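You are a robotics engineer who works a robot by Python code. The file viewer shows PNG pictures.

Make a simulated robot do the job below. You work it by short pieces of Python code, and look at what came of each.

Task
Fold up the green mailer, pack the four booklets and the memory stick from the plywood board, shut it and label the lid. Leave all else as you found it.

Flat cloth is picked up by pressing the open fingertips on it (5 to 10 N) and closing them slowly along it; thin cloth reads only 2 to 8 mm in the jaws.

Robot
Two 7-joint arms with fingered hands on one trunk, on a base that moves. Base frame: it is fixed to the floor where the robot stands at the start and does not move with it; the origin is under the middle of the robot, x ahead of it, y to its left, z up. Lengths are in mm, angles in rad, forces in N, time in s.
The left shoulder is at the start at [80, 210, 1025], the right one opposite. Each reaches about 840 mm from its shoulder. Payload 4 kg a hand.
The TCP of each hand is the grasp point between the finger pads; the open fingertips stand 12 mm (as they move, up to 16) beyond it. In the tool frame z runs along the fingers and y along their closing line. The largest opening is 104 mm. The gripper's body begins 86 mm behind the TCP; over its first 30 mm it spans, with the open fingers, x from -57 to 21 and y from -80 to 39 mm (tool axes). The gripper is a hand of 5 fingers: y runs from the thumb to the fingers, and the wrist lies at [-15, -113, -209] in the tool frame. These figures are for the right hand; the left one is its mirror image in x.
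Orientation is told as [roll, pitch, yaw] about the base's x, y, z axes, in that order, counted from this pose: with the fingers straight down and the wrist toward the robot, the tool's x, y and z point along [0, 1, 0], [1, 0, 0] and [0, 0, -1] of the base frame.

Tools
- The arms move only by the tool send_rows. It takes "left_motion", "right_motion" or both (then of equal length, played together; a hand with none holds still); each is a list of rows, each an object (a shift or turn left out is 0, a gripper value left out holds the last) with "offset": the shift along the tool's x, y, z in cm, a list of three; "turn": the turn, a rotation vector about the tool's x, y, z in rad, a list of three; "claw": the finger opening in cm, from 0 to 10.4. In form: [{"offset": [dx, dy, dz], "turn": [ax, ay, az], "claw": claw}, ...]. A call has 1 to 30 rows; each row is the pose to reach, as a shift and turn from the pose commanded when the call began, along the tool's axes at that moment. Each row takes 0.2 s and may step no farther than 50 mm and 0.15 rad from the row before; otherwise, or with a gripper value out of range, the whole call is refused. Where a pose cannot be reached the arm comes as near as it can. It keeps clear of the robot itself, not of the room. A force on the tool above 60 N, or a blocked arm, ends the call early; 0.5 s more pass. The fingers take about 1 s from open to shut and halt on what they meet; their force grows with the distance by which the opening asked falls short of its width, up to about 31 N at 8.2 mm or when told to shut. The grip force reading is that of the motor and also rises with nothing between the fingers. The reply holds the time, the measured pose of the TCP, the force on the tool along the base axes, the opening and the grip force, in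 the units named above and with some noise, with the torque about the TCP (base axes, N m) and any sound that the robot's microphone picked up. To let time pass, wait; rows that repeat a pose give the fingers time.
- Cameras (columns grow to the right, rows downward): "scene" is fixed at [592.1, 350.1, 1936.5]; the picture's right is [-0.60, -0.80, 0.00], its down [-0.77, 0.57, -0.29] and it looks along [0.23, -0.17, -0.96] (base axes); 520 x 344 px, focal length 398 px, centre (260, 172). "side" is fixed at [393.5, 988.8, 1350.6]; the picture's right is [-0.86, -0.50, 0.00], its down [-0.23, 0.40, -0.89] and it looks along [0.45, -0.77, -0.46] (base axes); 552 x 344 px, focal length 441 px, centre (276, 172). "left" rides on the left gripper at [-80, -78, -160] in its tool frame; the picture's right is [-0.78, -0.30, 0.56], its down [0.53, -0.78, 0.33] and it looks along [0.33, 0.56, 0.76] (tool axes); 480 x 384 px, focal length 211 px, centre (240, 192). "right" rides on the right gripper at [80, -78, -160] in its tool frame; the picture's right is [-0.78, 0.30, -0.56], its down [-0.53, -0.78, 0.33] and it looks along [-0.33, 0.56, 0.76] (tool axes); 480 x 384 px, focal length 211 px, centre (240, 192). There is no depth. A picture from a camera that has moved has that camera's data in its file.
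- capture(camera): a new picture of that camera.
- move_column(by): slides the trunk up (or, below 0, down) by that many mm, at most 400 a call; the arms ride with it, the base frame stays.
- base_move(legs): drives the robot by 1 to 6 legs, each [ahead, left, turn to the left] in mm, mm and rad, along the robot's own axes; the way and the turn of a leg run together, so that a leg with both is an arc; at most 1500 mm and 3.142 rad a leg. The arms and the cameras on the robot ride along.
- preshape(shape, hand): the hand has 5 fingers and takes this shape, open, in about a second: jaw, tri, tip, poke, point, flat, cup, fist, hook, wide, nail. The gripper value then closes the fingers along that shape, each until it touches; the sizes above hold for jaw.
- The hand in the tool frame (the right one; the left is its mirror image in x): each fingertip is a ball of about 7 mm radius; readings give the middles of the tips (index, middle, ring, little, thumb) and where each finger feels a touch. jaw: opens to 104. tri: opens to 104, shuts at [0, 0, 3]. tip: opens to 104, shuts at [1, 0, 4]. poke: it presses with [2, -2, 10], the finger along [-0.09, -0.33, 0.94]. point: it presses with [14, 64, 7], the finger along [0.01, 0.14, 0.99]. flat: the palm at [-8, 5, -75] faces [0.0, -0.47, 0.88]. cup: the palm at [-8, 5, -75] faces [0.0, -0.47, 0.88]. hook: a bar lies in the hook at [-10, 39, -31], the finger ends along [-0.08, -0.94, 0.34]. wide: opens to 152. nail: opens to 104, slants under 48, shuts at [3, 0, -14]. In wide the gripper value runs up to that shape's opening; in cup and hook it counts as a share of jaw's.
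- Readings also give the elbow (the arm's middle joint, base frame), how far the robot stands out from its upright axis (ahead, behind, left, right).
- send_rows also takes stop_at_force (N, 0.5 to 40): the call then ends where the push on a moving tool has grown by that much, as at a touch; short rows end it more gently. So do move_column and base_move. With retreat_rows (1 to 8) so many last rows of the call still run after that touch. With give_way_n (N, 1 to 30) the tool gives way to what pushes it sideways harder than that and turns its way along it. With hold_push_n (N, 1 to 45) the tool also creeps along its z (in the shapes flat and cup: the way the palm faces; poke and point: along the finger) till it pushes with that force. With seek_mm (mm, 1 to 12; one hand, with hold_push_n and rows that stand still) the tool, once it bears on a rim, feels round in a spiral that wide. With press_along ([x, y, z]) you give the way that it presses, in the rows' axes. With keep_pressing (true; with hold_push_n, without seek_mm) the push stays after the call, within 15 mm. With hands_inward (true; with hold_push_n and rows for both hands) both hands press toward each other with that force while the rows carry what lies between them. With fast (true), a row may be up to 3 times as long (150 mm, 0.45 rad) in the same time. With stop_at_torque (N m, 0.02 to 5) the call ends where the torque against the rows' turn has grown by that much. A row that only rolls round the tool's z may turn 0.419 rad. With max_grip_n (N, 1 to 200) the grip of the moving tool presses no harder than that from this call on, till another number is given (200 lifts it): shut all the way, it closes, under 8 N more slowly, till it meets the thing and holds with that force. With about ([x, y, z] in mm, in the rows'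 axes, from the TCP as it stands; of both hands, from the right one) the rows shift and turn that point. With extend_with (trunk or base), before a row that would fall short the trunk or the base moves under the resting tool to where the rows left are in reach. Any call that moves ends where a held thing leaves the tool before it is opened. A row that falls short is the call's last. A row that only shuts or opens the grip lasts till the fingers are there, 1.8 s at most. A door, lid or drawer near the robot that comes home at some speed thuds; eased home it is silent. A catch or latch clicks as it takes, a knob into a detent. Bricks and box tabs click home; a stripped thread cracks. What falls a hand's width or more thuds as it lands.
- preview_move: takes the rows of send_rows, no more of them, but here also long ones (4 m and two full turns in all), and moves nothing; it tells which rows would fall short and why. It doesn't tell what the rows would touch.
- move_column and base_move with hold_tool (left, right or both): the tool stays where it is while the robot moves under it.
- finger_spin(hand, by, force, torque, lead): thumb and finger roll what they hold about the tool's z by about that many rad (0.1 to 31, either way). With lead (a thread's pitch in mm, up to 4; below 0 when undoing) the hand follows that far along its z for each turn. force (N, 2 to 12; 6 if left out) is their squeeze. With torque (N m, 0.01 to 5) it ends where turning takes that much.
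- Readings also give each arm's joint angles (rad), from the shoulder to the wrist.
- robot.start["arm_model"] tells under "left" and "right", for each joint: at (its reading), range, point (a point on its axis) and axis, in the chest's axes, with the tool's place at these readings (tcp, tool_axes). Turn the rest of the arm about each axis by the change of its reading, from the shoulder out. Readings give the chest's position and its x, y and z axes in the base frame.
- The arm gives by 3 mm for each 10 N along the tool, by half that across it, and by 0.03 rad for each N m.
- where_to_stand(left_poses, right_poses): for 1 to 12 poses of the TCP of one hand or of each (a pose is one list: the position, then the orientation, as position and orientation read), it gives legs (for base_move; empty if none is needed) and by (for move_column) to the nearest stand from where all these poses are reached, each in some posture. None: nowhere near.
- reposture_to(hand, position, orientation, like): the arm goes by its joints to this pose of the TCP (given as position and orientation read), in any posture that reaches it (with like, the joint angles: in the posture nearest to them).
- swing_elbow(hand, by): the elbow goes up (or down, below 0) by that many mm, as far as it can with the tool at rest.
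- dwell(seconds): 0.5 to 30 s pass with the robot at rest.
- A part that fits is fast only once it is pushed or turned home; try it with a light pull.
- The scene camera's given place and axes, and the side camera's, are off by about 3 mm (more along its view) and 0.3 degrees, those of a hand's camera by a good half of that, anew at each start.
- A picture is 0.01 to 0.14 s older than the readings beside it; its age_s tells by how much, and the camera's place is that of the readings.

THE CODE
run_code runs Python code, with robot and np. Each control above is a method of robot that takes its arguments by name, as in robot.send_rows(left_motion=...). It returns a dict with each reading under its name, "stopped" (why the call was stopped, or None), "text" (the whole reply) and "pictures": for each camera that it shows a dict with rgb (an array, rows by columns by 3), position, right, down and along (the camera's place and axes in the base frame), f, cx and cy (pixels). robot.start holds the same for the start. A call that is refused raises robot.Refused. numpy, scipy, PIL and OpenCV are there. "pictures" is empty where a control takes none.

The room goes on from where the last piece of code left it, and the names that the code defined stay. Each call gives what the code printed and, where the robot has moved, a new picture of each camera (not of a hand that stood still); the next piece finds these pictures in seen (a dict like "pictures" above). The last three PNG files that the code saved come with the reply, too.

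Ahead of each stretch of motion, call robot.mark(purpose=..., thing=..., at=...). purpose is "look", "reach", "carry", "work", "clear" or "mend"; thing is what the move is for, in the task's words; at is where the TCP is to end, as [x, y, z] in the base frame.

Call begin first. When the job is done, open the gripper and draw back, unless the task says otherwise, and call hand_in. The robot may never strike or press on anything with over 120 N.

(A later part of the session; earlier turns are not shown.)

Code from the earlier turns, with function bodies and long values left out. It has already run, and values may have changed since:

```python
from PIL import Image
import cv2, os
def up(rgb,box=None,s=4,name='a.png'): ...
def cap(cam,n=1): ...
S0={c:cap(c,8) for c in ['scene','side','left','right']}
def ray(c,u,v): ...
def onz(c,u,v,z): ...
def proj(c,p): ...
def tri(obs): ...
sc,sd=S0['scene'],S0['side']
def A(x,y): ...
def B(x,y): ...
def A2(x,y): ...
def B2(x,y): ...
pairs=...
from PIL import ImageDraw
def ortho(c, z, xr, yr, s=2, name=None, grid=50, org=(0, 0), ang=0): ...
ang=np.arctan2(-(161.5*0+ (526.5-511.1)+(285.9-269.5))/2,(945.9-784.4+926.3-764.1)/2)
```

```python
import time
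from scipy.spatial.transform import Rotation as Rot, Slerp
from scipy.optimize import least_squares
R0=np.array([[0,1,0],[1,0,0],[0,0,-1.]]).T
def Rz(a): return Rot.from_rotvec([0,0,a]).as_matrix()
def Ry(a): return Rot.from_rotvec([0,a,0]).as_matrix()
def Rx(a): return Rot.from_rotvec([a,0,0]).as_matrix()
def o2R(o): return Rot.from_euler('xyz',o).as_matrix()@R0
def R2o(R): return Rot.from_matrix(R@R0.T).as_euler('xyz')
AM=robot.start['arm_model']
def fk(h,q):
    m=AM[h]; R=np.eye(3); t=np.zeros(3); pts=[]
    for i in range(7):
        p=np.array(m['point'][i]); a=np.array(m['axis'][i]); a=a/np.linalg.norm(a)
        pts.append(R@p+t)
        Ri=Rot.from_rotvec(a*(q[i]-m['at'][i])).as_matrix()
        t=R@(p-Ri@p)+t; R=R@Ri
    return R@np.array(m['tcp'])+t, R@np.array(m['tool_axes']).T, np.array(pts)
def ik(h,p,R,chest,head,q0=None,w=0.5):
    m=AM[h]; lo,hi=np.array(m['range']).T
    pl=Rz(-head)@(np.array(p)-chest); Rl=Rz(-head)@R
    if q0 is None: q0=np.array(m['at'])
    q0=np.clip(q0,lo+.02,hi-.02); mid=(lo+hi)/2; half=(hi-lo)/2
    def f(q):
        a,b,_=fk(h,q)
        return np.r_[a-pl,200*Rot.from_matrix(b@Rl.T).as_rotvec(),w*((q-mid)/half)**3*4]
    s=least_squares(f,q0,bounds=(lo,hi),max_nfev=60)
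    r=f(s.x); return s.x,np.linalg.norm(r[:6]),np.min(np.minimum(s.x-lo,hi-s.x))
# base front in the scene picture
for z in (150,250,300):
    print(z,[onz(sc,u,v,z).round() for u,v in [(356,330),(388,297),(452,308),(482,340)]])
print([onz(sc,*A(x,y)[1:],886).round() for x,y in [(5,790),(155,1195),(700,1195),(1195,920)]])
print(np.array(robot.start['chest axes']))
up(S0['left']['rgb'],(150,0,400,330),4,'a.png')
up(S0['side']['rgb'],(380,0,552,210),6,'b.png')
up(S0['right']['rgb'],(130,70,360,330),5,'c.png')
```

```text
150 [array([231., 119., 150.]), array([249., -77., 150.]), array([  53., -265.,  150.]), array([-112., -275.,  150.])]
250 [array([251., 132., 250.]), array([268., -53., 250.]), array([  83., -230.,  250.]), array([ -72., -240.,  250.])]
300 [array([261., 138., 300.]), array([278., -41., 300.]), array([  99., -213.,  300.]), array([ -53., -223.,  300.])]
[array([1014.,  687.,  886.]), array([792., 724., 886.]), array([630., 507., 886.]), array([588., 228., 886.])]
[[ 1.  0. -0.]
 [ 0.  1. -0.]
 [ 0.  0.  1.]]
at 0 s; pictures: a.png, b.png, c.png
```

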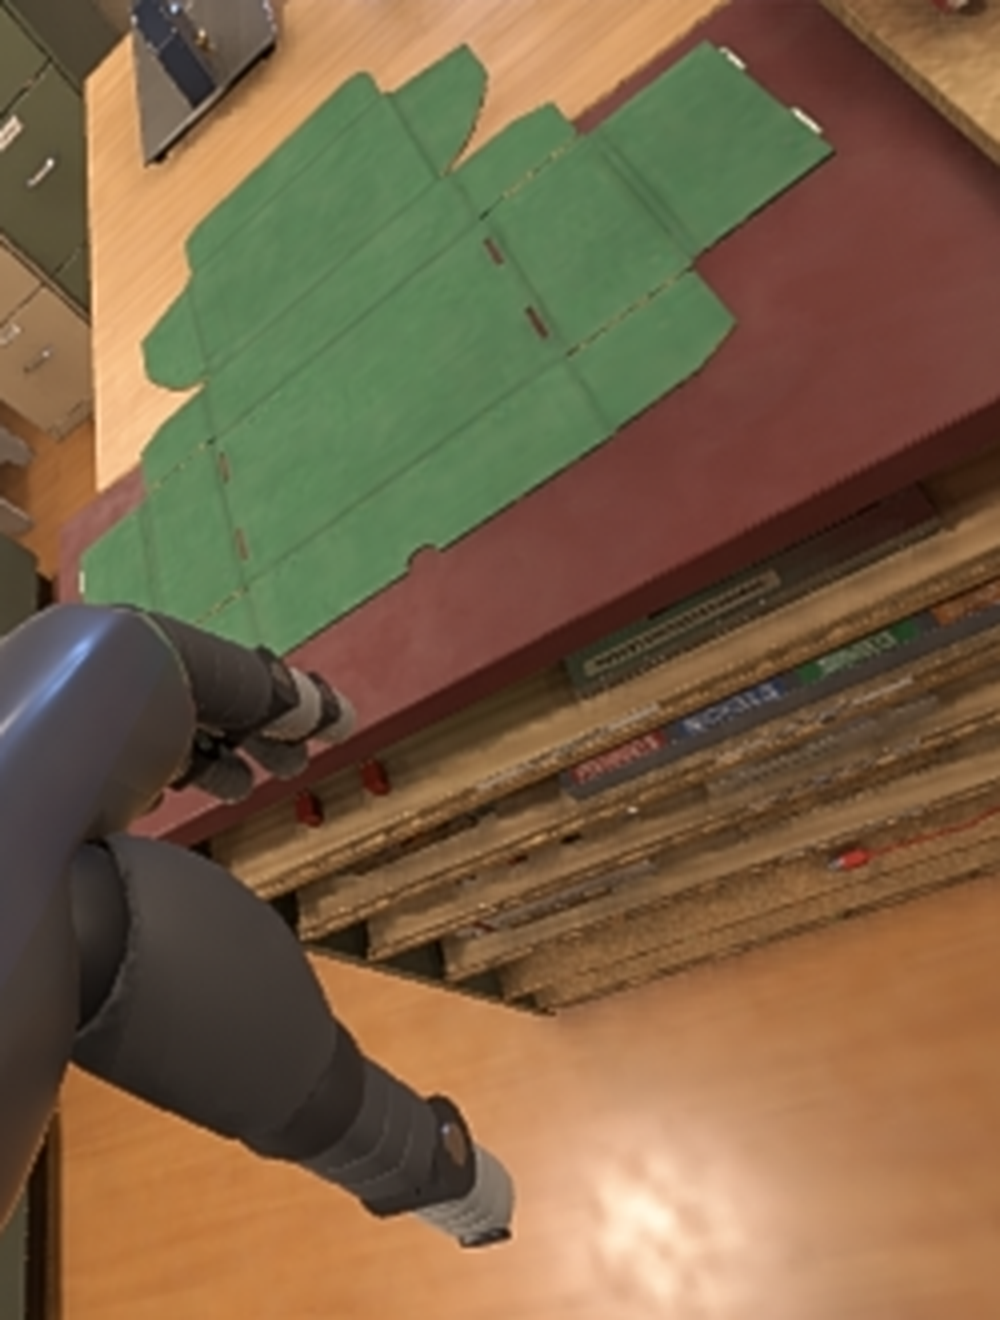

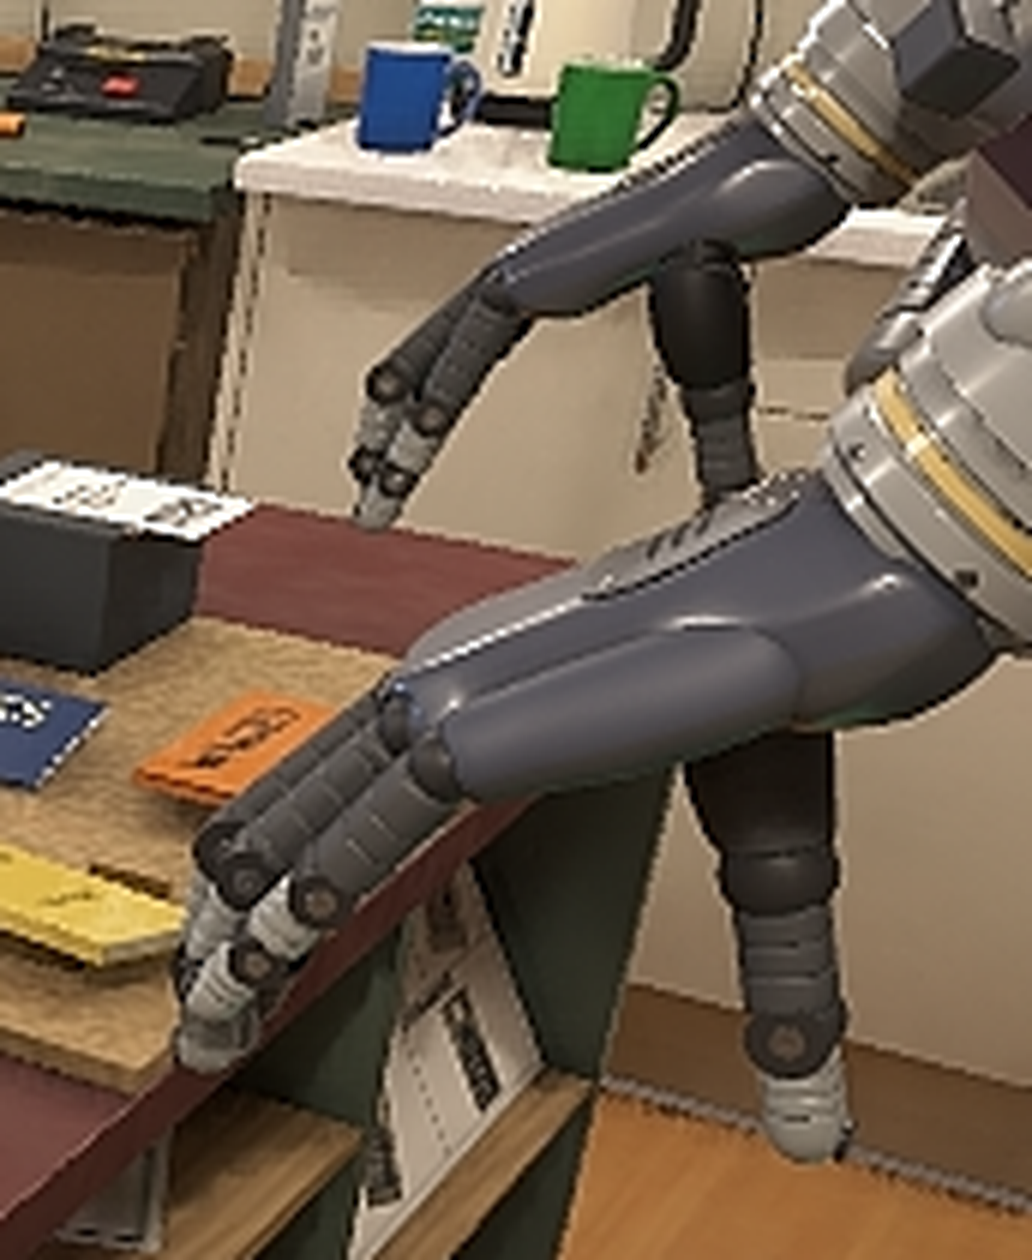

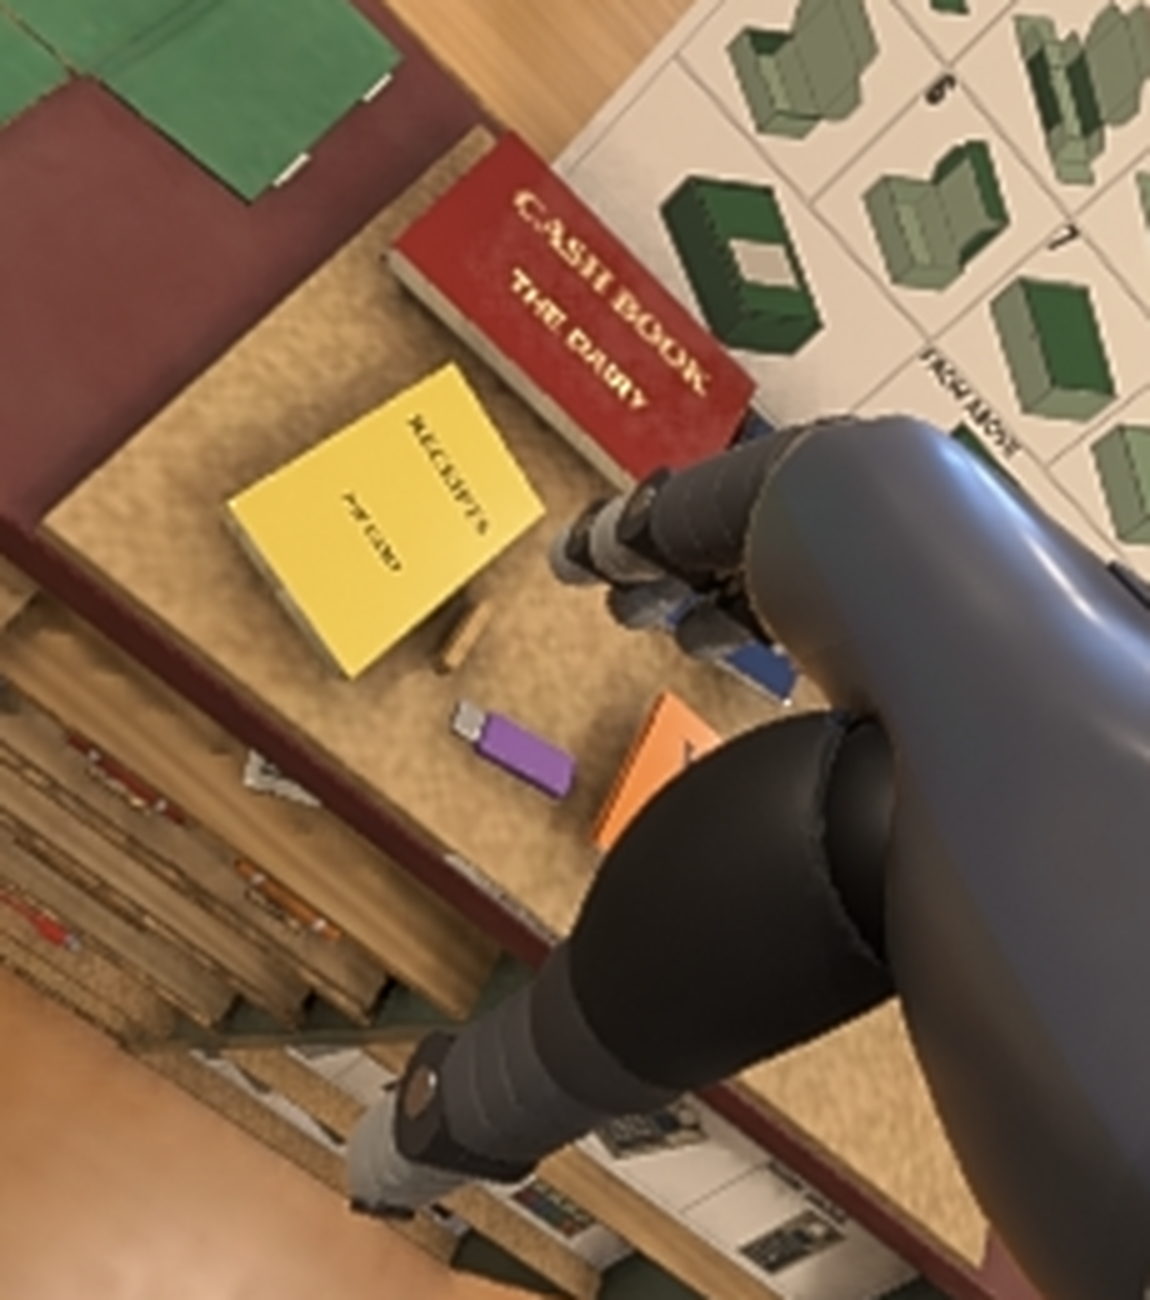

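```python
BOX={'o':np.array([856.,398.,886.]),'a':-0.09}
def W(u,v,w): return BOX['o']+Rz(BOX['a'])@np.array([u,v,w],float)
def Bf(p): return Rz(-BOX['a'])@(np.array(p,float)-BOX['o'])
D=np.pi/180
def OR(yaw=0,pitch=0,roll=0): return Rz(BOX['a']+yaw*D)@Ry(pitch*D)@Rx(roll*D)@R0
tests=[('right',(-150,-30,0),(0,0)),('right',(-150,-30,0),(30,-15)),('left',(20,50,10),(-45,0)),('left',(20,50,10),(-60,-20)),
('right',(135,-120,50),(90,0)),('right',(20,-120,50),(90,0)),('right',(135,-150,0),(0,0)),('right',(0,-280,0),(90,0)),('right',(0,-280,0),(70,-15)),('right',(-80,-185,0),(0,0)),
('right',(0,-60,150),(90,0)),('right',(0,-110,40),(90,0)),('right',(79,-150,200),(45,-40)),('right',(79,0,280),(20,-30)),('right',(200,-150,0),(20,-20)),('right',(300,-150,0),(20,-40))]
for (ru,rv,tz) in [(-570,0,250),(-570,0,350),(-570,0,150)]:
    ch=W(ru,rv,0); ch[2]=1024+tz
    print('stand',ch)
    for h,p,o in tests:
        best=None
        for q0 in ([0.5,1.2,-0.5,1.3,0.5,-1.2,0.3],None,[0.5,1.0,-1,1.3,1.2,-1.2,-.8]):
            r=ik(h,W(*p),OR(*o),ch,BOX['a'],None if q0 is None else np.array(q0))
            if best is None or (r[1]-r[2])<(best[1]-best[2]): best=r
        print(h,p,o,'err %.1f margin %.2f'%best[1:],np.round(best[0],1))
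```

```text
stand [ 288.3  449.2 1274. ]
right (-150, -30, 0) (0, 0) err 0.0 margin 0.59 [ 0.1  0.1 -0.8  1.8 -0.3 -1.4  0.7]
right (-150, -30, 0) (30, -15) err 0.0 margin 0.65 [ 0.3 -0.2 -0.6  1.9  0.1 -0.9 -0.3]
left (20, 50, 10) (-45, 0) err 0.0 margin 1.00 [ 0.4  0.9 -1.1  1.2  0.9 -1.  -0.3]
left (20, 50, 10) (-60, -20) err 0.0 margin 1.06 [ 0.5  0.7 -0.8  1.1  1.3 -0.9 -1.1]
right (135, -120, 50) (90, 0) err 36.6 margin 0.00 [ 0.   1.4  0.9  0.  -0.2 -1.3 -1.7]
right (20, -120, 50) (90, 0) err 0.0 margin 0.63 [ 0.4  1.2 -1.1  0.8  1.6 -1.4 -1.4]
right (135, -150, 0) (0, 0) err 0.0 margin 0.69 [ 0.2  1.  -0.8  0.7  0.4 -0.9  0.4]
right (0, -280, 0) (90, 0) err 0.0 margin 0.50 [ 0.6  1.1 -1.2  0.5  1.6 -1.5 -1.8]
right (0, -280, 0) (70, -15) err 0.0 margin 0.63 [ 0.8  0.9 -1.   0.7  1.6 -1.4 -1.6]
right (-80, -185, 0) (0, 0) err 0.0 margin 0.73 [ 0.5  0.2 -0.6  1.8  0.  -1.3  0.1]
right (0, -60, 150) (90, 0) err 0.0 margin 0.61 [ 0.4  1.3 -1.2  1.   1.7 -1.4 -1.1]
right (0, -110, 40) (90, 0) err 0.0 margin 0.67 [ 0.4  1.1 -1.2  0.9  1.6 -1.3 -1.3]
right (79, -150, 200) (45, -40) err 0.0 margin 1.07 [ 0.6  0.8 -0.7  1.3  1.4 -0.9 -0.9]
right (79, 0, 280) (20, -30) err 0.0 margin 0.93 [ 0.3  1.1 -1.   1.5  0.4 -1.1  0.6]
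right (200, -150, 0) (20, -20) err 0.0 margin 0.39 [ 0.1  1.  -0.2  0.4  0.8 -0.5 -0.8]
right (300, -150, 0) (20, -40) err 58.3 margin 0.00 [ 0.   1.1  0.5  0.  -1.4  0.3  0.8]
stand [ 288.3  449.2 1374. ]
right (-150, -30, 0) (0, 0) err 0.0 margin 0.94 [-0.3  0.  -0.3  1.6 -0.4 -1.1  0.7]
right (-150, -30, 0) (30, -15) err 0.0 margin 0.92 [ 0.3 -0.2 -0.6  1.6  0.3 -0.6 -0.5]
left (20, 50, 10) (-45, 0) err 0.0 margin 0.86 [ 0.2  0.7 -0.8  0.9  0.8 -0.8 -0.5]
left (20, 50, 10) (-60, -20) err 0.0 margin 0.73 [ 0.2  0.6 -0.5  0.8  1.3 -0.9 -1.5]
right (135, -120, 50) (90, 0) err 55.3 margin 0.00 [ 0.   1.2  1.   0.  -0.3 -1.1 -1.9]
right (20, -120, 50) (90, 0) err 0.0 margin 0.42 [ 0.2  1.  -0.9  0.5  1.4 -1.3 -1.6]
right (135, -150, 0) (0, 0) err 0.1 margin 0.28 [-0.   0.9 -0.5  0.3  0.3 -0.6  0.3]
right (0, -280, 0) (90, 0) err 5.1 margin 0.00 [ 0.4  1.1 -0.3  0.   0.9 -1.4 -2.1]
right (0, -280, 0) (70, -15) err 0.2 margin 0.12 [ 0.5  0.9 -0.4  0.2  1.3 -1.3 -2. ]
right (-80, -185, 0) (0, 0) err 0.0 margin 1.05 [ 0.4  0.1 -0.5  1.5 -0.  -0.9  0.1]
right (0, -60, 150) (90, 0) err 0.0 margin 0.70 [ 0.3  1.1 -1.2  0.9  1.6 -1.3 -1.2]
right (0, -110, 40) (90, 0) err 0.0 margin 0.57 [ 0.3  0.9 -1.   0.6  1.4 -1.3 -1.5]
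right (79, -150, 200) (45, -40) err 0.0 margin 1.11 [ 0.6  0.6 -0.7  1.1  1.6 -0.9 -1.2]
right (79, 0, 280) (20, -30) err 0.0 margin 1.08 [ 0.2  0.7 -0.7  1.5  0.1 -0.9  0.4]
right (200, -150, 0) (20, -20) err 23.5 margin 0.00 [-0.   1.   0.7  0.   0.8 -0.3 -1.7]
right (300, -150, 0) (20, -40) err 105.8 margin 0.00 [-0.   1.   0.8  0.  -1.5  0.3  0.6]
stand [ 288.3  449.2 1174. ]
right (-150, -30, 0) (0, 0) err 0.0 margin 0.49 [ 0.4  1.4 -1.8  2.   0.7 -1.5  1.7]
right (-150, -30, 0) (30, -15) err 0.0 margin 0.43 [ 0.2  0.  -0.6  2.1  0.1 -1.3 -0.1]
left (20, 50, 10) (-45, 0) err 0.0 margin 0.90 [ 0.5  1.1 -1.2  1.3  1.1 -1.1 -0.1]
left (20, 50, 10) (-60, -20) err 0.0 margin 1.00 [ 0.6  0.9 -1.   1.3  1.3 -1.  -0.8]
right (135, -120, 50) (90, 0) err 28.5 margin 0.00 [ 0.   1.5  0.8  0.  -0.2 -1.5 -1.6]
right (20, -120, 50) (90, 0) err 0.0 margin 0.54 [ 0.4  1.3 -1.2  0.9  1.7 -1.5 -1.2]
right (135, -150, 0) (0, 0) err 0.0 margin 0.87 [ 0.3  1.2 -1.   0.9  0.6 -1.1  0.5]
right (0, -280, 0) (90, 0) err 0.0 margin 0.44 [ 0.7  1.3 -1.3  0.7  1.8 -1.6 -1.6]
right (0, -280, 0) (70, -15) err 0.0 margin 0.59 [ 0.9  1.1 -1.1  0.9  1.8 -1.4 -1.4]
right (-80, -185, 0) (0, 0) err 0.0 margin 0.64 [ 1.   1.1 -1.6  1.9  0.6 -1.3  0.9]
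right (0, -60, 150) (90, 0) err 0.0 margin 0.48 [ 0.4  1.5 -1.1  1.   1.8 -1.5 -1. ]
right (0, -110, 40) (90, 0) err 0.0 margin 0.58 [ 0.5  1.3 -1.2  1.   1.7 -1.4 -1.1]
right (79, -150, 200) (45, -40) err 0.0 margin 1.01 [ 0.6  1.  -0.7  1.4  1.4 -1.  -0.6]
right (79, 0, 280) (20, -30) err 0.0 margin 0.78 [ 0.2  1.4 -0.9  1.4  0.6 -1.2  0.6]
right (200, -150, 0) (20, -20) err 0.0 margin 0.70 [ 0.2  1.  -0.5  0.7  0.7 -0.7 -0.3]
right (300, -150, 0) (20, -40) err 22.0 margin 0.00 [ 0.   1.2  0.8  0.   1.  -0.3 -1.9]
at 0 s; pictures: none, as the robot has not moved
```

```python
lc=S0['left']
print([onz(lc,u,v,0).round() for u,v in [(160,290),(158,330),(162,380),(160,150),(288,252)]])
ST={'r':robot.start}; CMD={}; CLAW={'left':10.4,'right':10.4}
def meas(h,r=None):
    r=r or ST['r']; return np.array(r[h+'_position'],float),o2R(r[h+'_orientation'])
def sync(h=None):
    for k in ([h] if h else ['left','right']): CMD[k]=meas(k)
sync()
def tips(h,r=None):
    r=r or ST['r']; p,R=meas(h,r); return p+np.array(r[h+'_fingertips'],float)@R.T
def show(r,hands=('left','right')):
    print('t',r['time_s'],'stopped:',r['stopped'])
    for h in hands:
        p,R=meas(h,r); e=Rot.from_matrix(Rz(-BOX['a'])@R@R0.T).as_euler('ZYX')/D
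        print(' ',h,'box',Bf(p),'ypr',e,'F',Rz(-BOX['a'])@np.array(r[h+'_wrist_force']),'w',r[h+'_width'],'g',r[h+'_gripper_force'],'lag',Rz(-BOX['a'])@(CMD[h][0]-p))
    known=('time_s','left_position','left_orientation','left_wrist_force','left_moment','left_width','left_gripper_force','left_shape','left_fingertips','left_joint','left_elbow','right_position','right_orientation','right_wrist_force','right_moment','right_width','right_gripper_force','right_shape','right_fingertips','right_joint','right_elbow','trunk travel','robot x','stands out','chest ')
    for l in r['text'].split('\n'):
        if not l.startswith(known): print('  >',l)
def interp(h,wps,start=None):
    # wps: list of (p,R,claw or None,n rows); returns absolute poses
    p0,Ra=start or CMD[h]; c0=CLAW[h]; out=[]
    for p,R,c,n in wps:
        p=p0 if p is None else np.array(p,float); R=Ra if R is None else R; c=c0 if c is None else c
        rv=Rot.from_matrix(Ra.T@R).as_rotvec()
        for i in range(1,n+1):
            s=i/n; out.append((p0+(p-p0)*s,Ra@Rot.from_rotvec(rv*s).as_matrix(),c0+(c-c0)*s))
        p0,Ra,c0=p,R,c
    return out
def smooth(poses,h,k=1):
    # rounds the corners of a free-air path; the ends stay
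    Pp=np.array([CMD[h][0]]+[p for p,_,_ in poses])
    for _ in range(k): Pp[1:-1]=0.25*Pp[:-2]+0.5*Pp[1:-1]+0.25*Pp[2:]
    return [(Pp[i+1],poses[i][1],poses[i][2]) for i in range(len(poses))]
def torows(h,poses):
    p0,Ra=CMD[h]
    return [{'offset':(Ra.T@(p-p0)/10).round(4).tolist(),'turn':Rot.from_matrix(Ra.T@R).as_rotvec().round(5).tolist(),'claw':round(float(c),3)} for p,R,c in poses]
def pad(L,Rr):
    if L and Rr:
        n=max(len(L),len(Rr)); L=L+[L[-1]]*(n-len(L)); Rr=Rr+[Rr[-1]]*(n-len(Rr))
    return L,Rr
def prev(L=None,Rr=None):
    L,Rr=pad(L,Rr); kw={}
    if L: kw['left_motion']=torows('left',L)
    if Rr: kw['right_motion']=torows('right',Rr)
    r=robot.preview_move(**kw); print(r['text']); return r
def go(L=None,Rr=None,quiet=False,**kw):
    L,Rr=pad(L,Rr)
    if L: kw['left_motion']=torows('left',L)
    if Rr: kw['right_motion']=torows('right',Rr)
    r=robot.send_rows(**kw); ST['r']=r
    for h,X in (('left',L),('right',Rr)):
        if X:
            CLAW[h]=X[-1][2]
            if r['stopped'] or 'hold_push_n' in kw or 'give_way_n' in kw or np.linalg.norm(meas(h)[0]-X[-1][0])>12:
                p,R=meas(h); F=R.T@np.array(r[h+'_wrist_force'])
                CMD[h]=(p-R@(F*np.array([.15,.15,.3])),R)
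            else: CMD[h]=(X[-1][0],X[-1][1])
    if not quiet: show(r,[h for h,X in (('left',L),('right',Rr)) if X])
    return r
def ctl(name,resync=False,**kw):
    r=getattr(robot,name)(**kw); ST['r']=r
    if resync: sync()
    show(r); return r
def leg_to(x,y,th):
    x0,y0,t0=ST['r']['robot x, y, heading']; d=(Rz(-t0)@np.array([x-x0,y-y0,0]))[:2]; t=th-t0
    V=np.eye(2) if abs(t)<1e-4 else np.array([[np.sin(t)/t,-(1-np.cos(t))/t],[(1-np.cos(t))/t,np.sin(t)/t]])
    a=np.linalg.solve(V,d); return [float(a[0]),float(a[1]),float(t)]
print(leg_to(*W(-555,0,0)[:2],-0.09))
```

```text
[array([ 895., 1869.,    0.]), array([ 622., 1930.,    0.]), array([ 319., 1926.,    0.]), array([2442., 1658.,    0.]), array([693., 726.,   0.])]
[281.22171016624907, 460.8939478243563, -0.087]
at 0 s; pictures: none, as the robot has not moved
```

```python
robot.mark(purpose='reach',thing='green mailer',at=[776,826,1276])
r=ctl('move_column',True,by=200)
r=ctl('base_move',True,legs=[leg_to(*W(-555,0,0)[:2],-0.09)])
print(r['text'])
```

```text
t 3.0 stopped: None
  left box [-417.1  -17.5  388.8] ypr [ 5.2  0.3 -0.1] F [-0.4 -1.  -0.2] w 103.7 g 0.0 lag [0. 0. 0.]
  right box [-325.  -422.5  391.7] ypr [ 5.2  0.  -0.1] F [ 0.6  1.  -0.4] w 103.6 g 0.1 lag [0. 0. 0.]
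t 6.3 stopped: None
  left box [-112.8  402.3  391.7] ypr [-0.5  0.1  0. ] F [-0.4 -0.3  0.2] w 103.7 g 0.0 lag [0. 0. 0.]
  right box [-60.2  -9.4 394.7] ypr [-0.4  0.1  0. ] F [ 0.2 -0.7  0.1] w 103.6 g 0.1 lag [0. 0. 0.]
time_s: 6.3
left_position: [779.8, 808.8, 1277.7]
left_orientation: [0.0, 0.002, -0.098]
left_wrist_force: [-0.4, -0.3, 0.2]
left_moment: [0.0, -0.01, 0.02]
left_width: 103.7
left_gripper_force: 0.0
left_shape: jaw
left_fingertips: [[-6.4, 58.9, 2.6], [11.2, 59.0, 4.0], [27.8, 59.3, -0.1], [43.1, 57.0, -18.8], [0.5, -58.8, 2.6]]
left_joint angles: [1.157, 1.623, -0.492, 1.464, 1.295, -2.014, 0.148]
left_elbow: [545.1, 906.2, 1224.4]
right_position: [795.2, 394.0, 1280.7]
right_orientation: [0.0, 0.002, -0.097]
right_wrist_force: [0.1, -0.7, 0.1]
right_moment: [0.03, 0.03, 0.01]
right_width: 103.6
right_gripper_force: 0.1
right_shape: jaw
right_fingertips: [[6.2, 58.3, 3.2], [-10.7, 59.2, 4.0], [-27.2, 59.4, 0.4], [-42.8, 56.9, -20.4], [0.4, -58.5, 1.7]]
right_joint angles: [0.087, 1.897, -0.941, 1.34, 1.084, -2.018, 1.047]
right_elbow: [644.8, 153.2, 1309.6]
trunk travel left (down, up): [-599.0, 241.0]
robot x, y, heading: [305.6, 435.4, -0.1]
stands out: [568.0, 270.0, 552.0, 323.0]
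chest position: [307.0, 438.4, 1224.3]
chest axes: [[0.9952, -0.0977, -0.0018], [0.0977, 0.9952, 0.0], [0.0018, -0.0001, 1.0]]
at 6 s; pictures: scene, right, left, side
```

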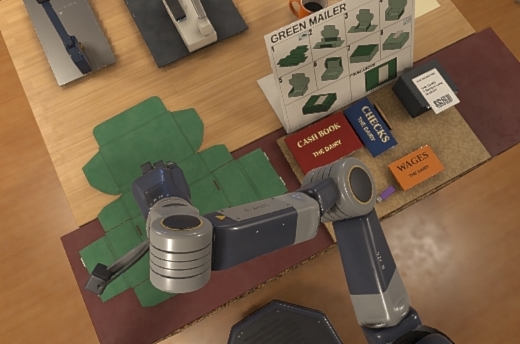

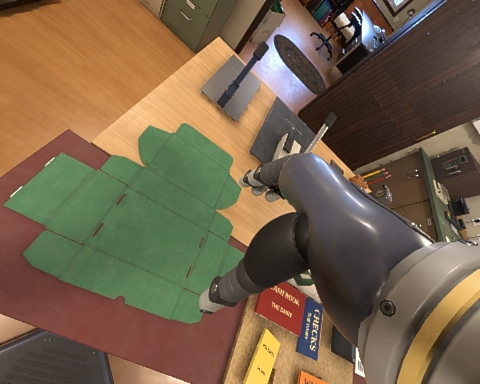

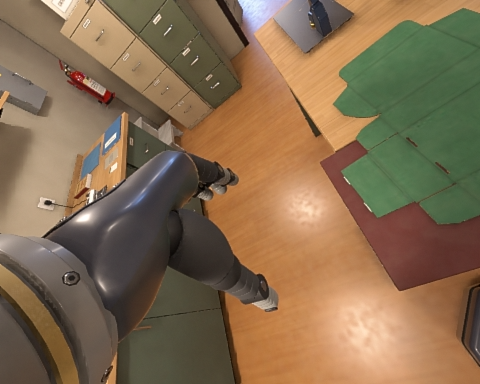

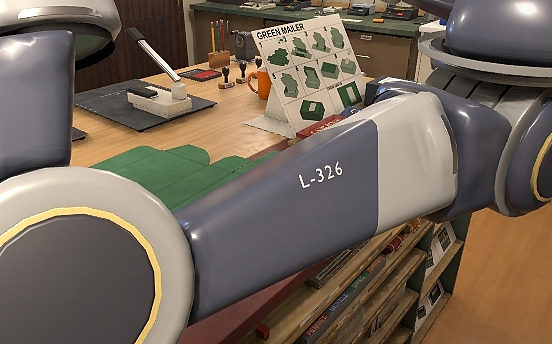

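```python
robot.mark(purpose='reach',thing='green mailer, front wall',at=W(-160,-40,10).tolist())
r=ctl('preshape',shape='nail',hand='right'); print(r['right_fingertips'],r['right_width'])
S1={c:cap(c,6) for c in ['left','right','scene']}
ortho(S1['right'],887,(-180,400),(-320,320),2,'a.png',org=BOX['o'],ang=BOX['a'])
ortho(S1['left'],887,(-180,400),(-320,320),2,'b.png',org=BOX['o'],ang=BOX['a'])
up(S1['right']['rgb'],(170,130,370,330),5,'c.png')
```

```text
t 7.2 stopped: None
  left box [-110.4  404.3  389.2] ypr [-0.5  0.2 -0.1] F [-0.4 -0.3 -0.5] w 103.7 g 0.1 lag [-2.4 -2.   2.5]
  right box [-58.9  -7.8 393.5] ypr [-0.4  0.1 -0.1] F [-0.1  0.1 -0.4] w 103.1 g 0.0 lag [-1.3 -1.6  1.2]
[[0.5, 58.7, 2.7], [-9.4, -3.5, -45.8], [-25.4, -7.3, -52.2], [-36.8, -9.3, -55.8], [0.4, -58.5, 1.7]] 103.1
at 7 s; pictures: scene, side, a.png, b.png, c.png
```

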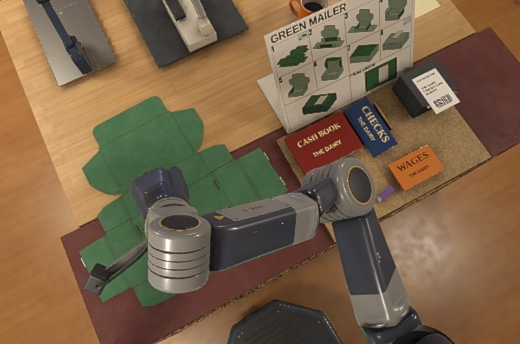

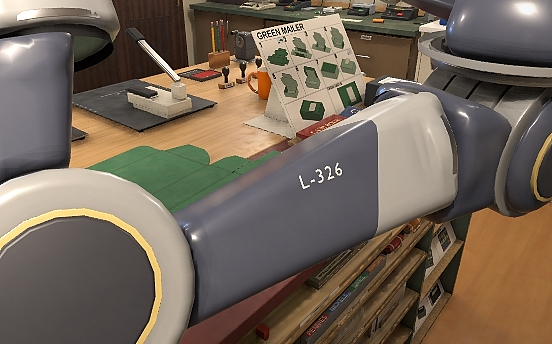

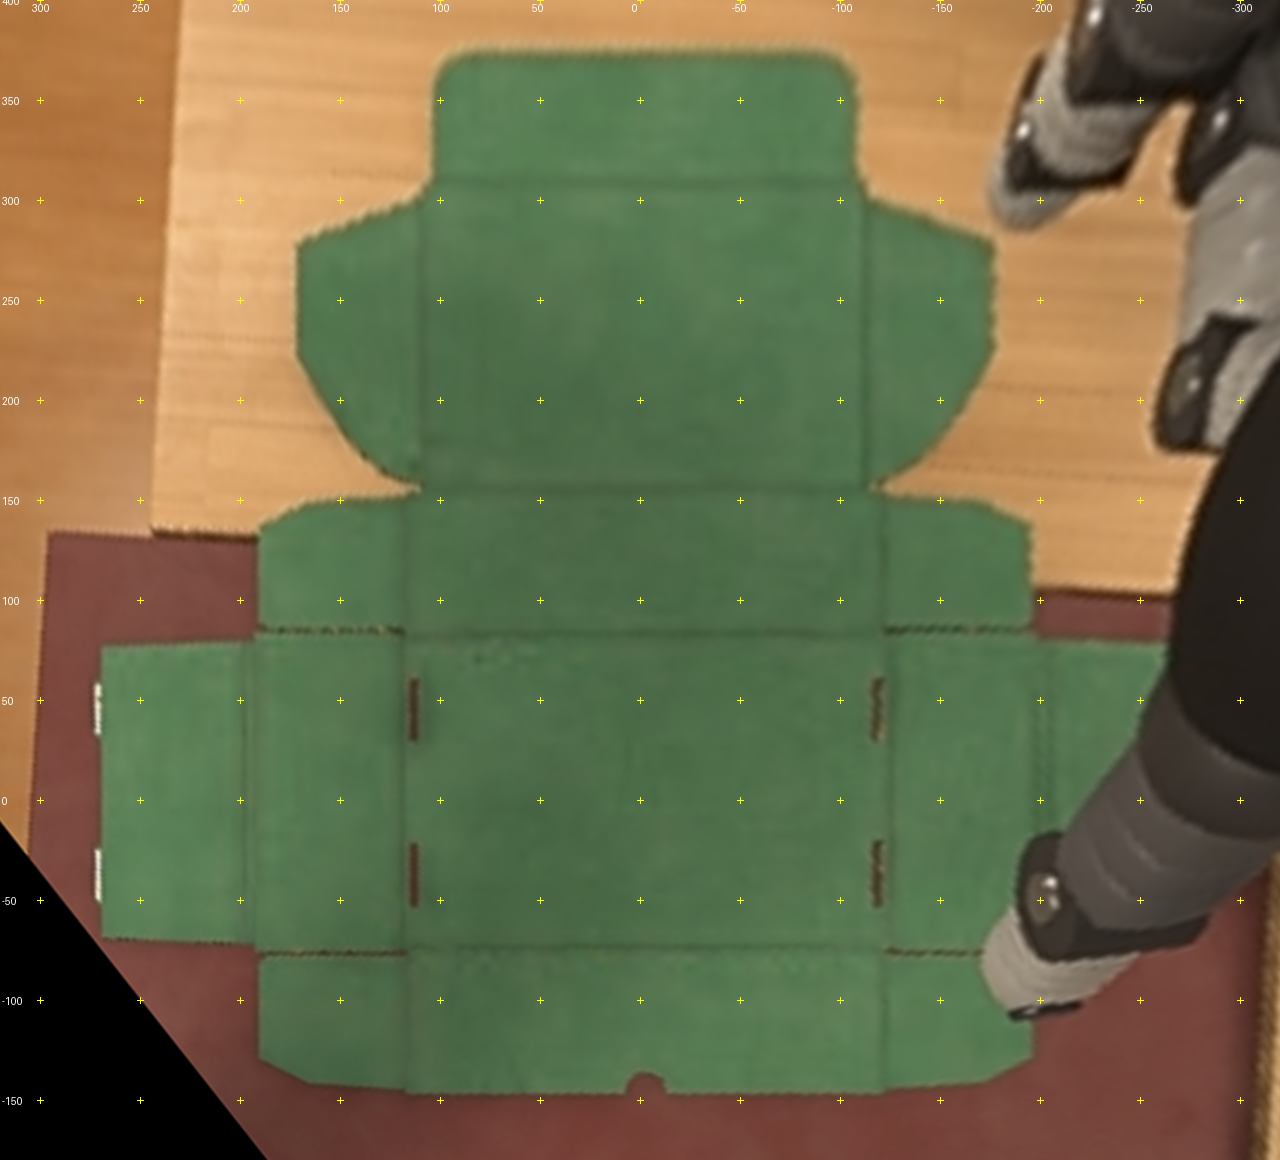

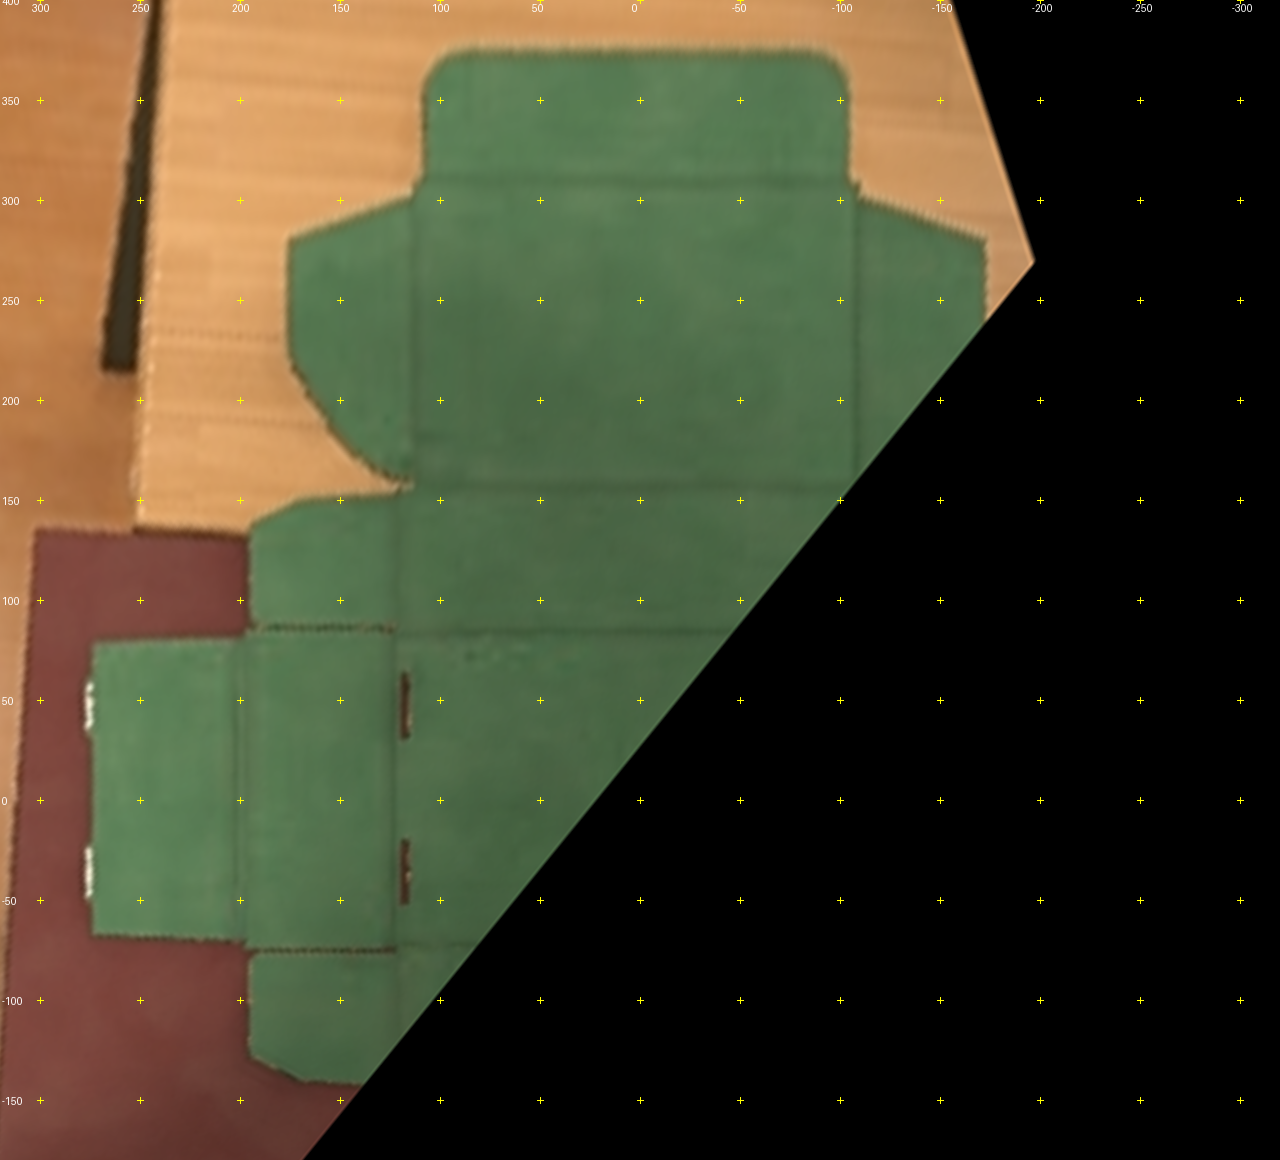

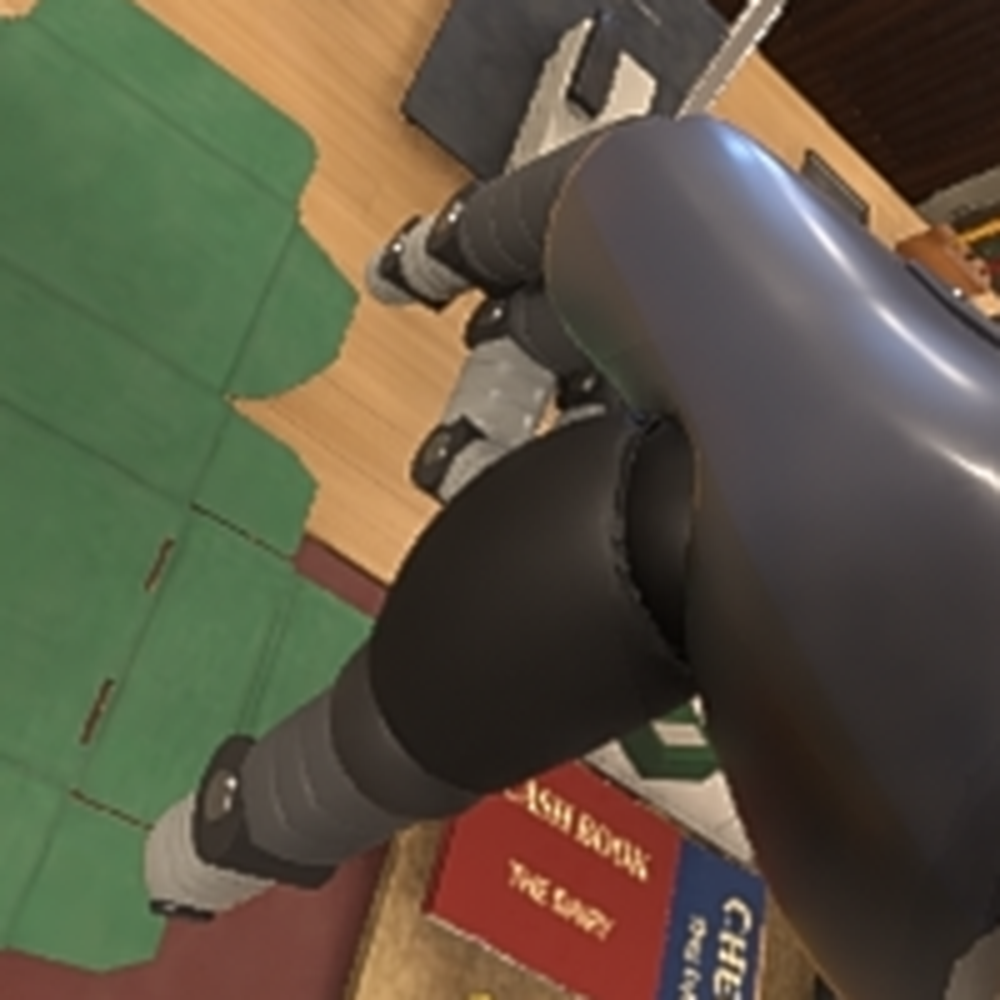

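```python
BOX['o']=W(4,0,-1)
r=ctl('preshape',True,shape='nail',hand='left')
CLAW['left']=CLAW['right']=10.4
L=interp('left',[(W(5,120,130),OR(-55),6.5,9),(W(20,45,32),OR(-70),5.5,4)])
Rr=interp('right',[(W(-140,-35,110),OR(0),4.0,9),(W(-148,-35,22),OR(0),3.0,4)])
L=smooth(L,'left');Rr=smooth(Rr,'right')
prev(L,Rr)
```

```text
t 8.1 stopped: None
  left box [-114.7  404.1  390.3] ypr [-0.5  0.2 -0.1] F [-0.5  0.2  1.3] w 103.3 g 0.1 lag [0. 0. 0.]
  right box [-63.   -8.1 394.5] ypr [-0.4  0.1 -0.1] F [ 0.5 -0.4  0.5] w 104.1 g 0.2 lag [0. 0. 0.]
every row is in reach
left fingertips at the last pose, as now bent (base frame): [[898.0, 384.0, 915.0], [891.0, 445.0, 964.0], [905.0, 454.0, 967.0], [916.0, 458.0, 974.0], [868.0, 497.0, 916.0]]
right fingertips at the last pose, as now bent (base frame): [[766.0, 370.0, 906.0], [703.0, 367.0, 955.0], [699.0, 351.0, 963.0], [697.0, 341.0, 970.0], [648.0, 381.0, 906.0]]
at 8 s; pictures: scene, side
```

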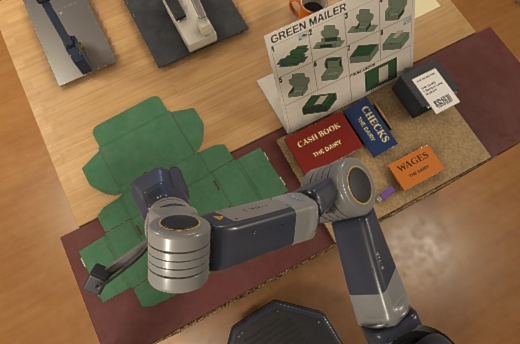

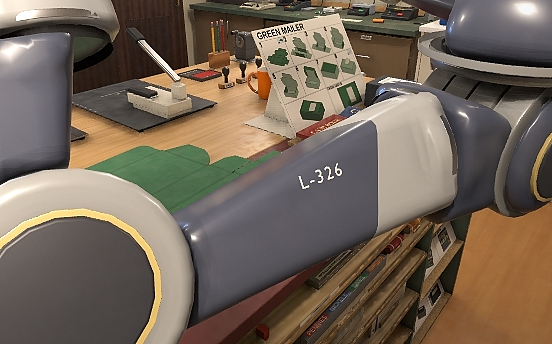

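```python
r=go(L,Rr); print(r['text'])
S1={c:cap(c,6) for c in ['left','right','side']}
up(S1['right']['rgb'],(160,150,320,310),7,'a.png')
```

```text
t 11.9 stopped: None
  left box [18.6 44.2 33.9] ypr [-70.    0.1   0.3] F [-0.3  0.4 -0.3] w 54.9 g 0.0 lag [ 1.4  0.8 -1.9]
  right box [-148.6  -35.7   22.4] ypr [ 0.1  0.1 -0.1] F [ 0.  -0.5  0. ] w 30.1 g 0.0 lag [ 0.6  0.7 -0.4]
  > left joints allow a turn about the tool's z of: [1.047, -3.142]
  > right joints allow a turn about the tool's z of: [1.571, -1.047]
time_s: 11.9
left_position: [882.5, 440.0, 918.9]
left_orientation: [0.006, 0.001, -1.312]
left_wrist_force: [-0.3, 0.4, -0.3]
left_moment: [-0.02, -0.02, 0.02]
left_width: 54.9
left_gripper_force: 0.0
left_shape: nail
left_fingertips: [[-0.1, 33.6, -8.3], [10.1, -4.1, -47.3], [25.3, -7.2, -55.3], [36.8, -8.0, -61.4], [0.0, -35.3, -9.9]]
left_joint angles: [0.471, 1.093, -1.201, 1.178, 1.377, -1.171, -0.695]
left_elbow: [644.5, 752.0, 1083.8]
right_position: [708.8, 375.4, 907.4]
right_orientation: [-0.001, 0.002, -0.089]
right_wrist_force: [0.0, -0.5, 0.0]
right_moment: [0.02, -0.01, 0.0]
right_width: 30.1
right_gripper_force: 0.0
right_shape: nail
right_fingertips: [[2.0, 21.6, -13.9], [-9.3, -3.9, -47.6], [-25.5, -7.0, -55.2], [-37.3, -8.2, -62.3], [1.6, -22.8, -14.7]]
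right_joint angles: [0.356, 1.346, -1.88, 1.988, 0.59, -1.497, 1.773]
right_elbow: [618.0, 76.0, 1163.7]
left joints allow a turn about the tool's z of: [1.047, -3.142]
right joints allow a turn about the tool's z of: [1.571, -1.047]
trunk travel left (down, up): [-599.0, 241.0]
robot x, y, heading: [305.7, 435.5, -0.1]
stands out: [641.0, 270.0, 423.0, 395.0]
chest position: [309.3, 438.9, 1227.2]
chest axes: [[0.9952, -0.0977, -0.003], [0.0977, 0.9952, -0.0002], [0.003, -0.0001, 1.0]]
at 12 s; pictures: scene, right, left, side, a.png
```

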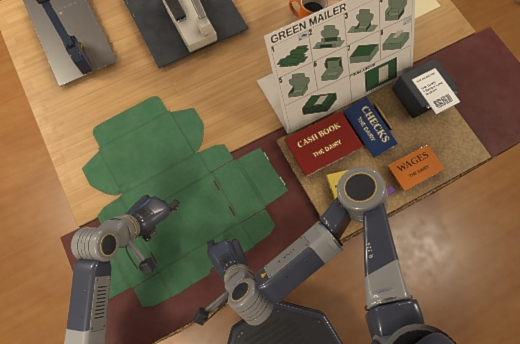

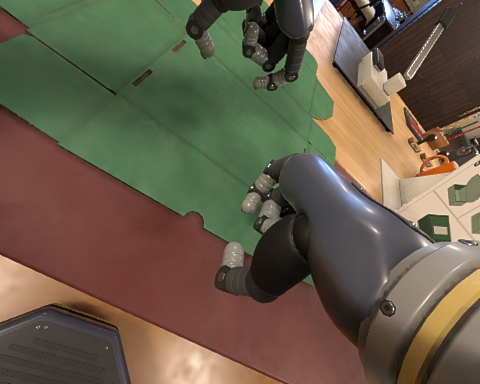

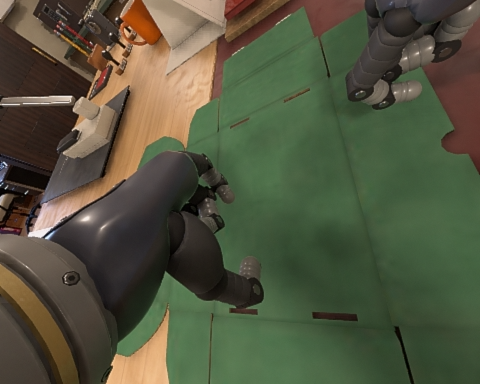

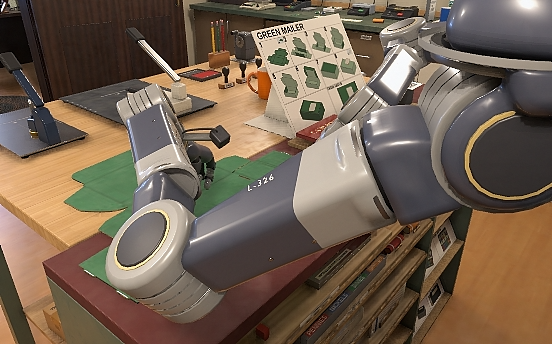

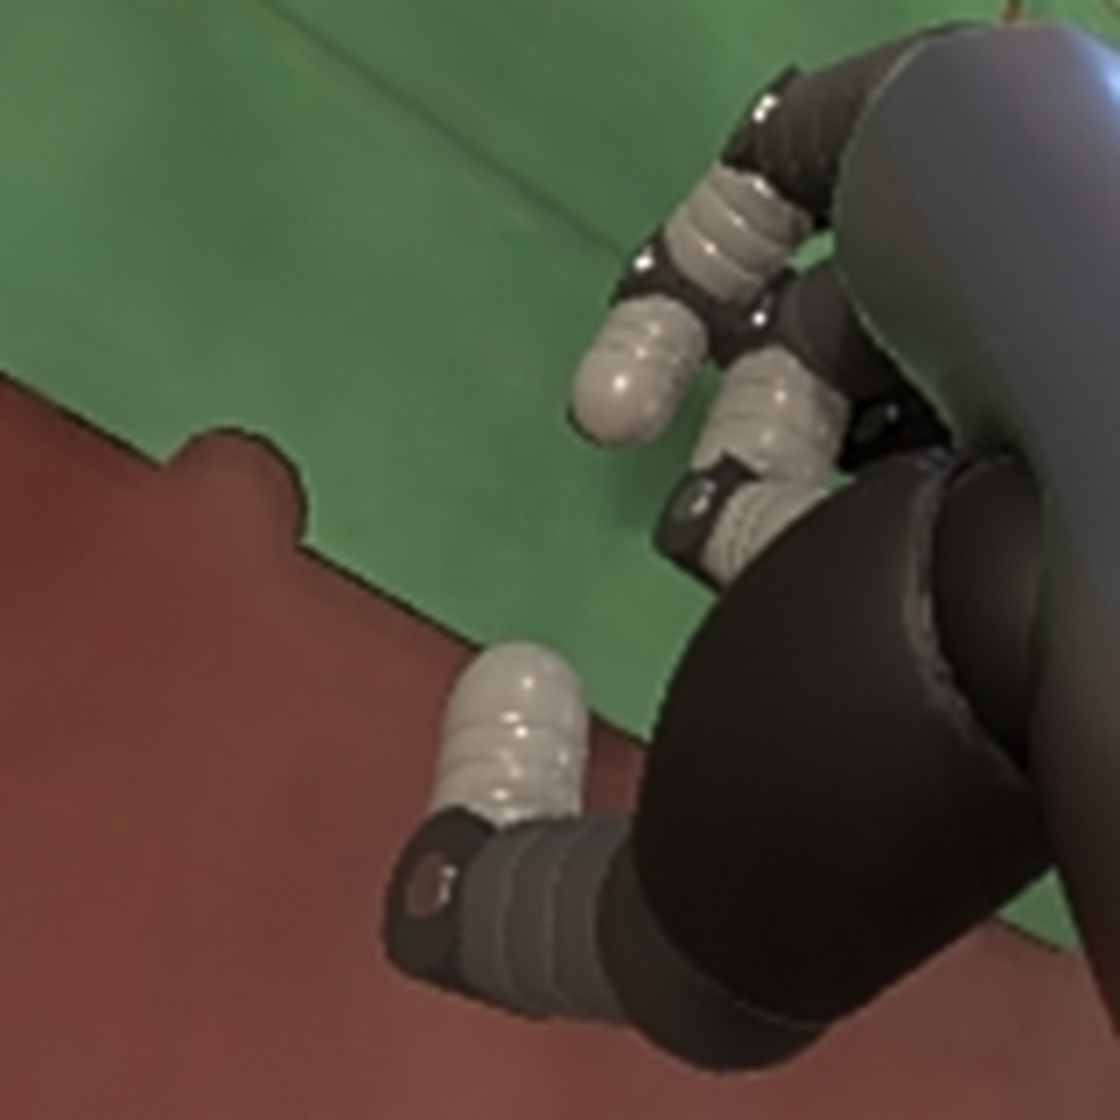

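```python
robot.mark(purpose='work',thing='green mailer, hold the base',at=W(20,45,3).tolist())
r=go(interp('left',[(W(20,45,10),None,None,3)]),interp('right',[(W(-140,-35,10),OR(0,-4),None,3)]))
r=go(interp('left',[(None,None,None,6)]),hold_push_n=10,keep_pressing=True)
print(r['left_fingertips'],[Bf(t) for t in tips('left')[[0,4]]])
S1={c:cap(c,6) for c in ['left','right']}
up(S1['right']['rgb'],(160,150,320,310),7,'a.png')
ortho(S1['right'],886,(-200,100),(-100,200),3,'b.png',org=BOX['o'],ang=BOX['a'],grid=20)
```

```text
t 12.9 stopped: None
  left box [19.5 44.7 11.6] ypr [-70.1   0.2   0.3] F [ 0.5  0.5 -0.7] w 54.9 g 0.1 lag [ 0.5  0.3 -1.6]
  right box [-140.1  -36.7   10.4] ypr [ 0.1 -3.9  0.3] F [-0.   0.2 -0.4] w 30.2 g 0.1 lag [ 0.1  1.7 -0.4]
  > left joints allow a turn about the tool's z of: [1.047, -3.142]
  > right joints allow a turn about the tool's z of: [1.396, -1.396]
t 14.2 stopped: None
  left box [17.7 44.8 -3.2] ypr [-70.1  -0.3   0.4] F [-1.7  0.6 10.6] w 54.2 g 0.0 lag [ 0.3 -0.1 -3.2]
  > left_mean force: [0.16, 0.24, 2.82]
  > left_still pressing with: 10
  > left_touch: [[-2.8, 33.2, -0.8], -, -, -, [3.4, -31.8, -0.9]]
  > right_mean force: [-0.12, -0.11, 0.53]
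  > left joints allow a turn about the tool's z of: [1.047, -3.142]
[[-0.1, 33.6, -8.3], [10.1, -4.1, -47.3], [25.3, -7.2, -55.3], [36.8, -8.0, -61.4], [0.0, -35.3, -9.9]] [array([28.9, 13.2,  5.3]), array([ 5.6, 78. ,  6.5])]
at 14 s; pictures: scene, right, left, side, a.png, b.png
```

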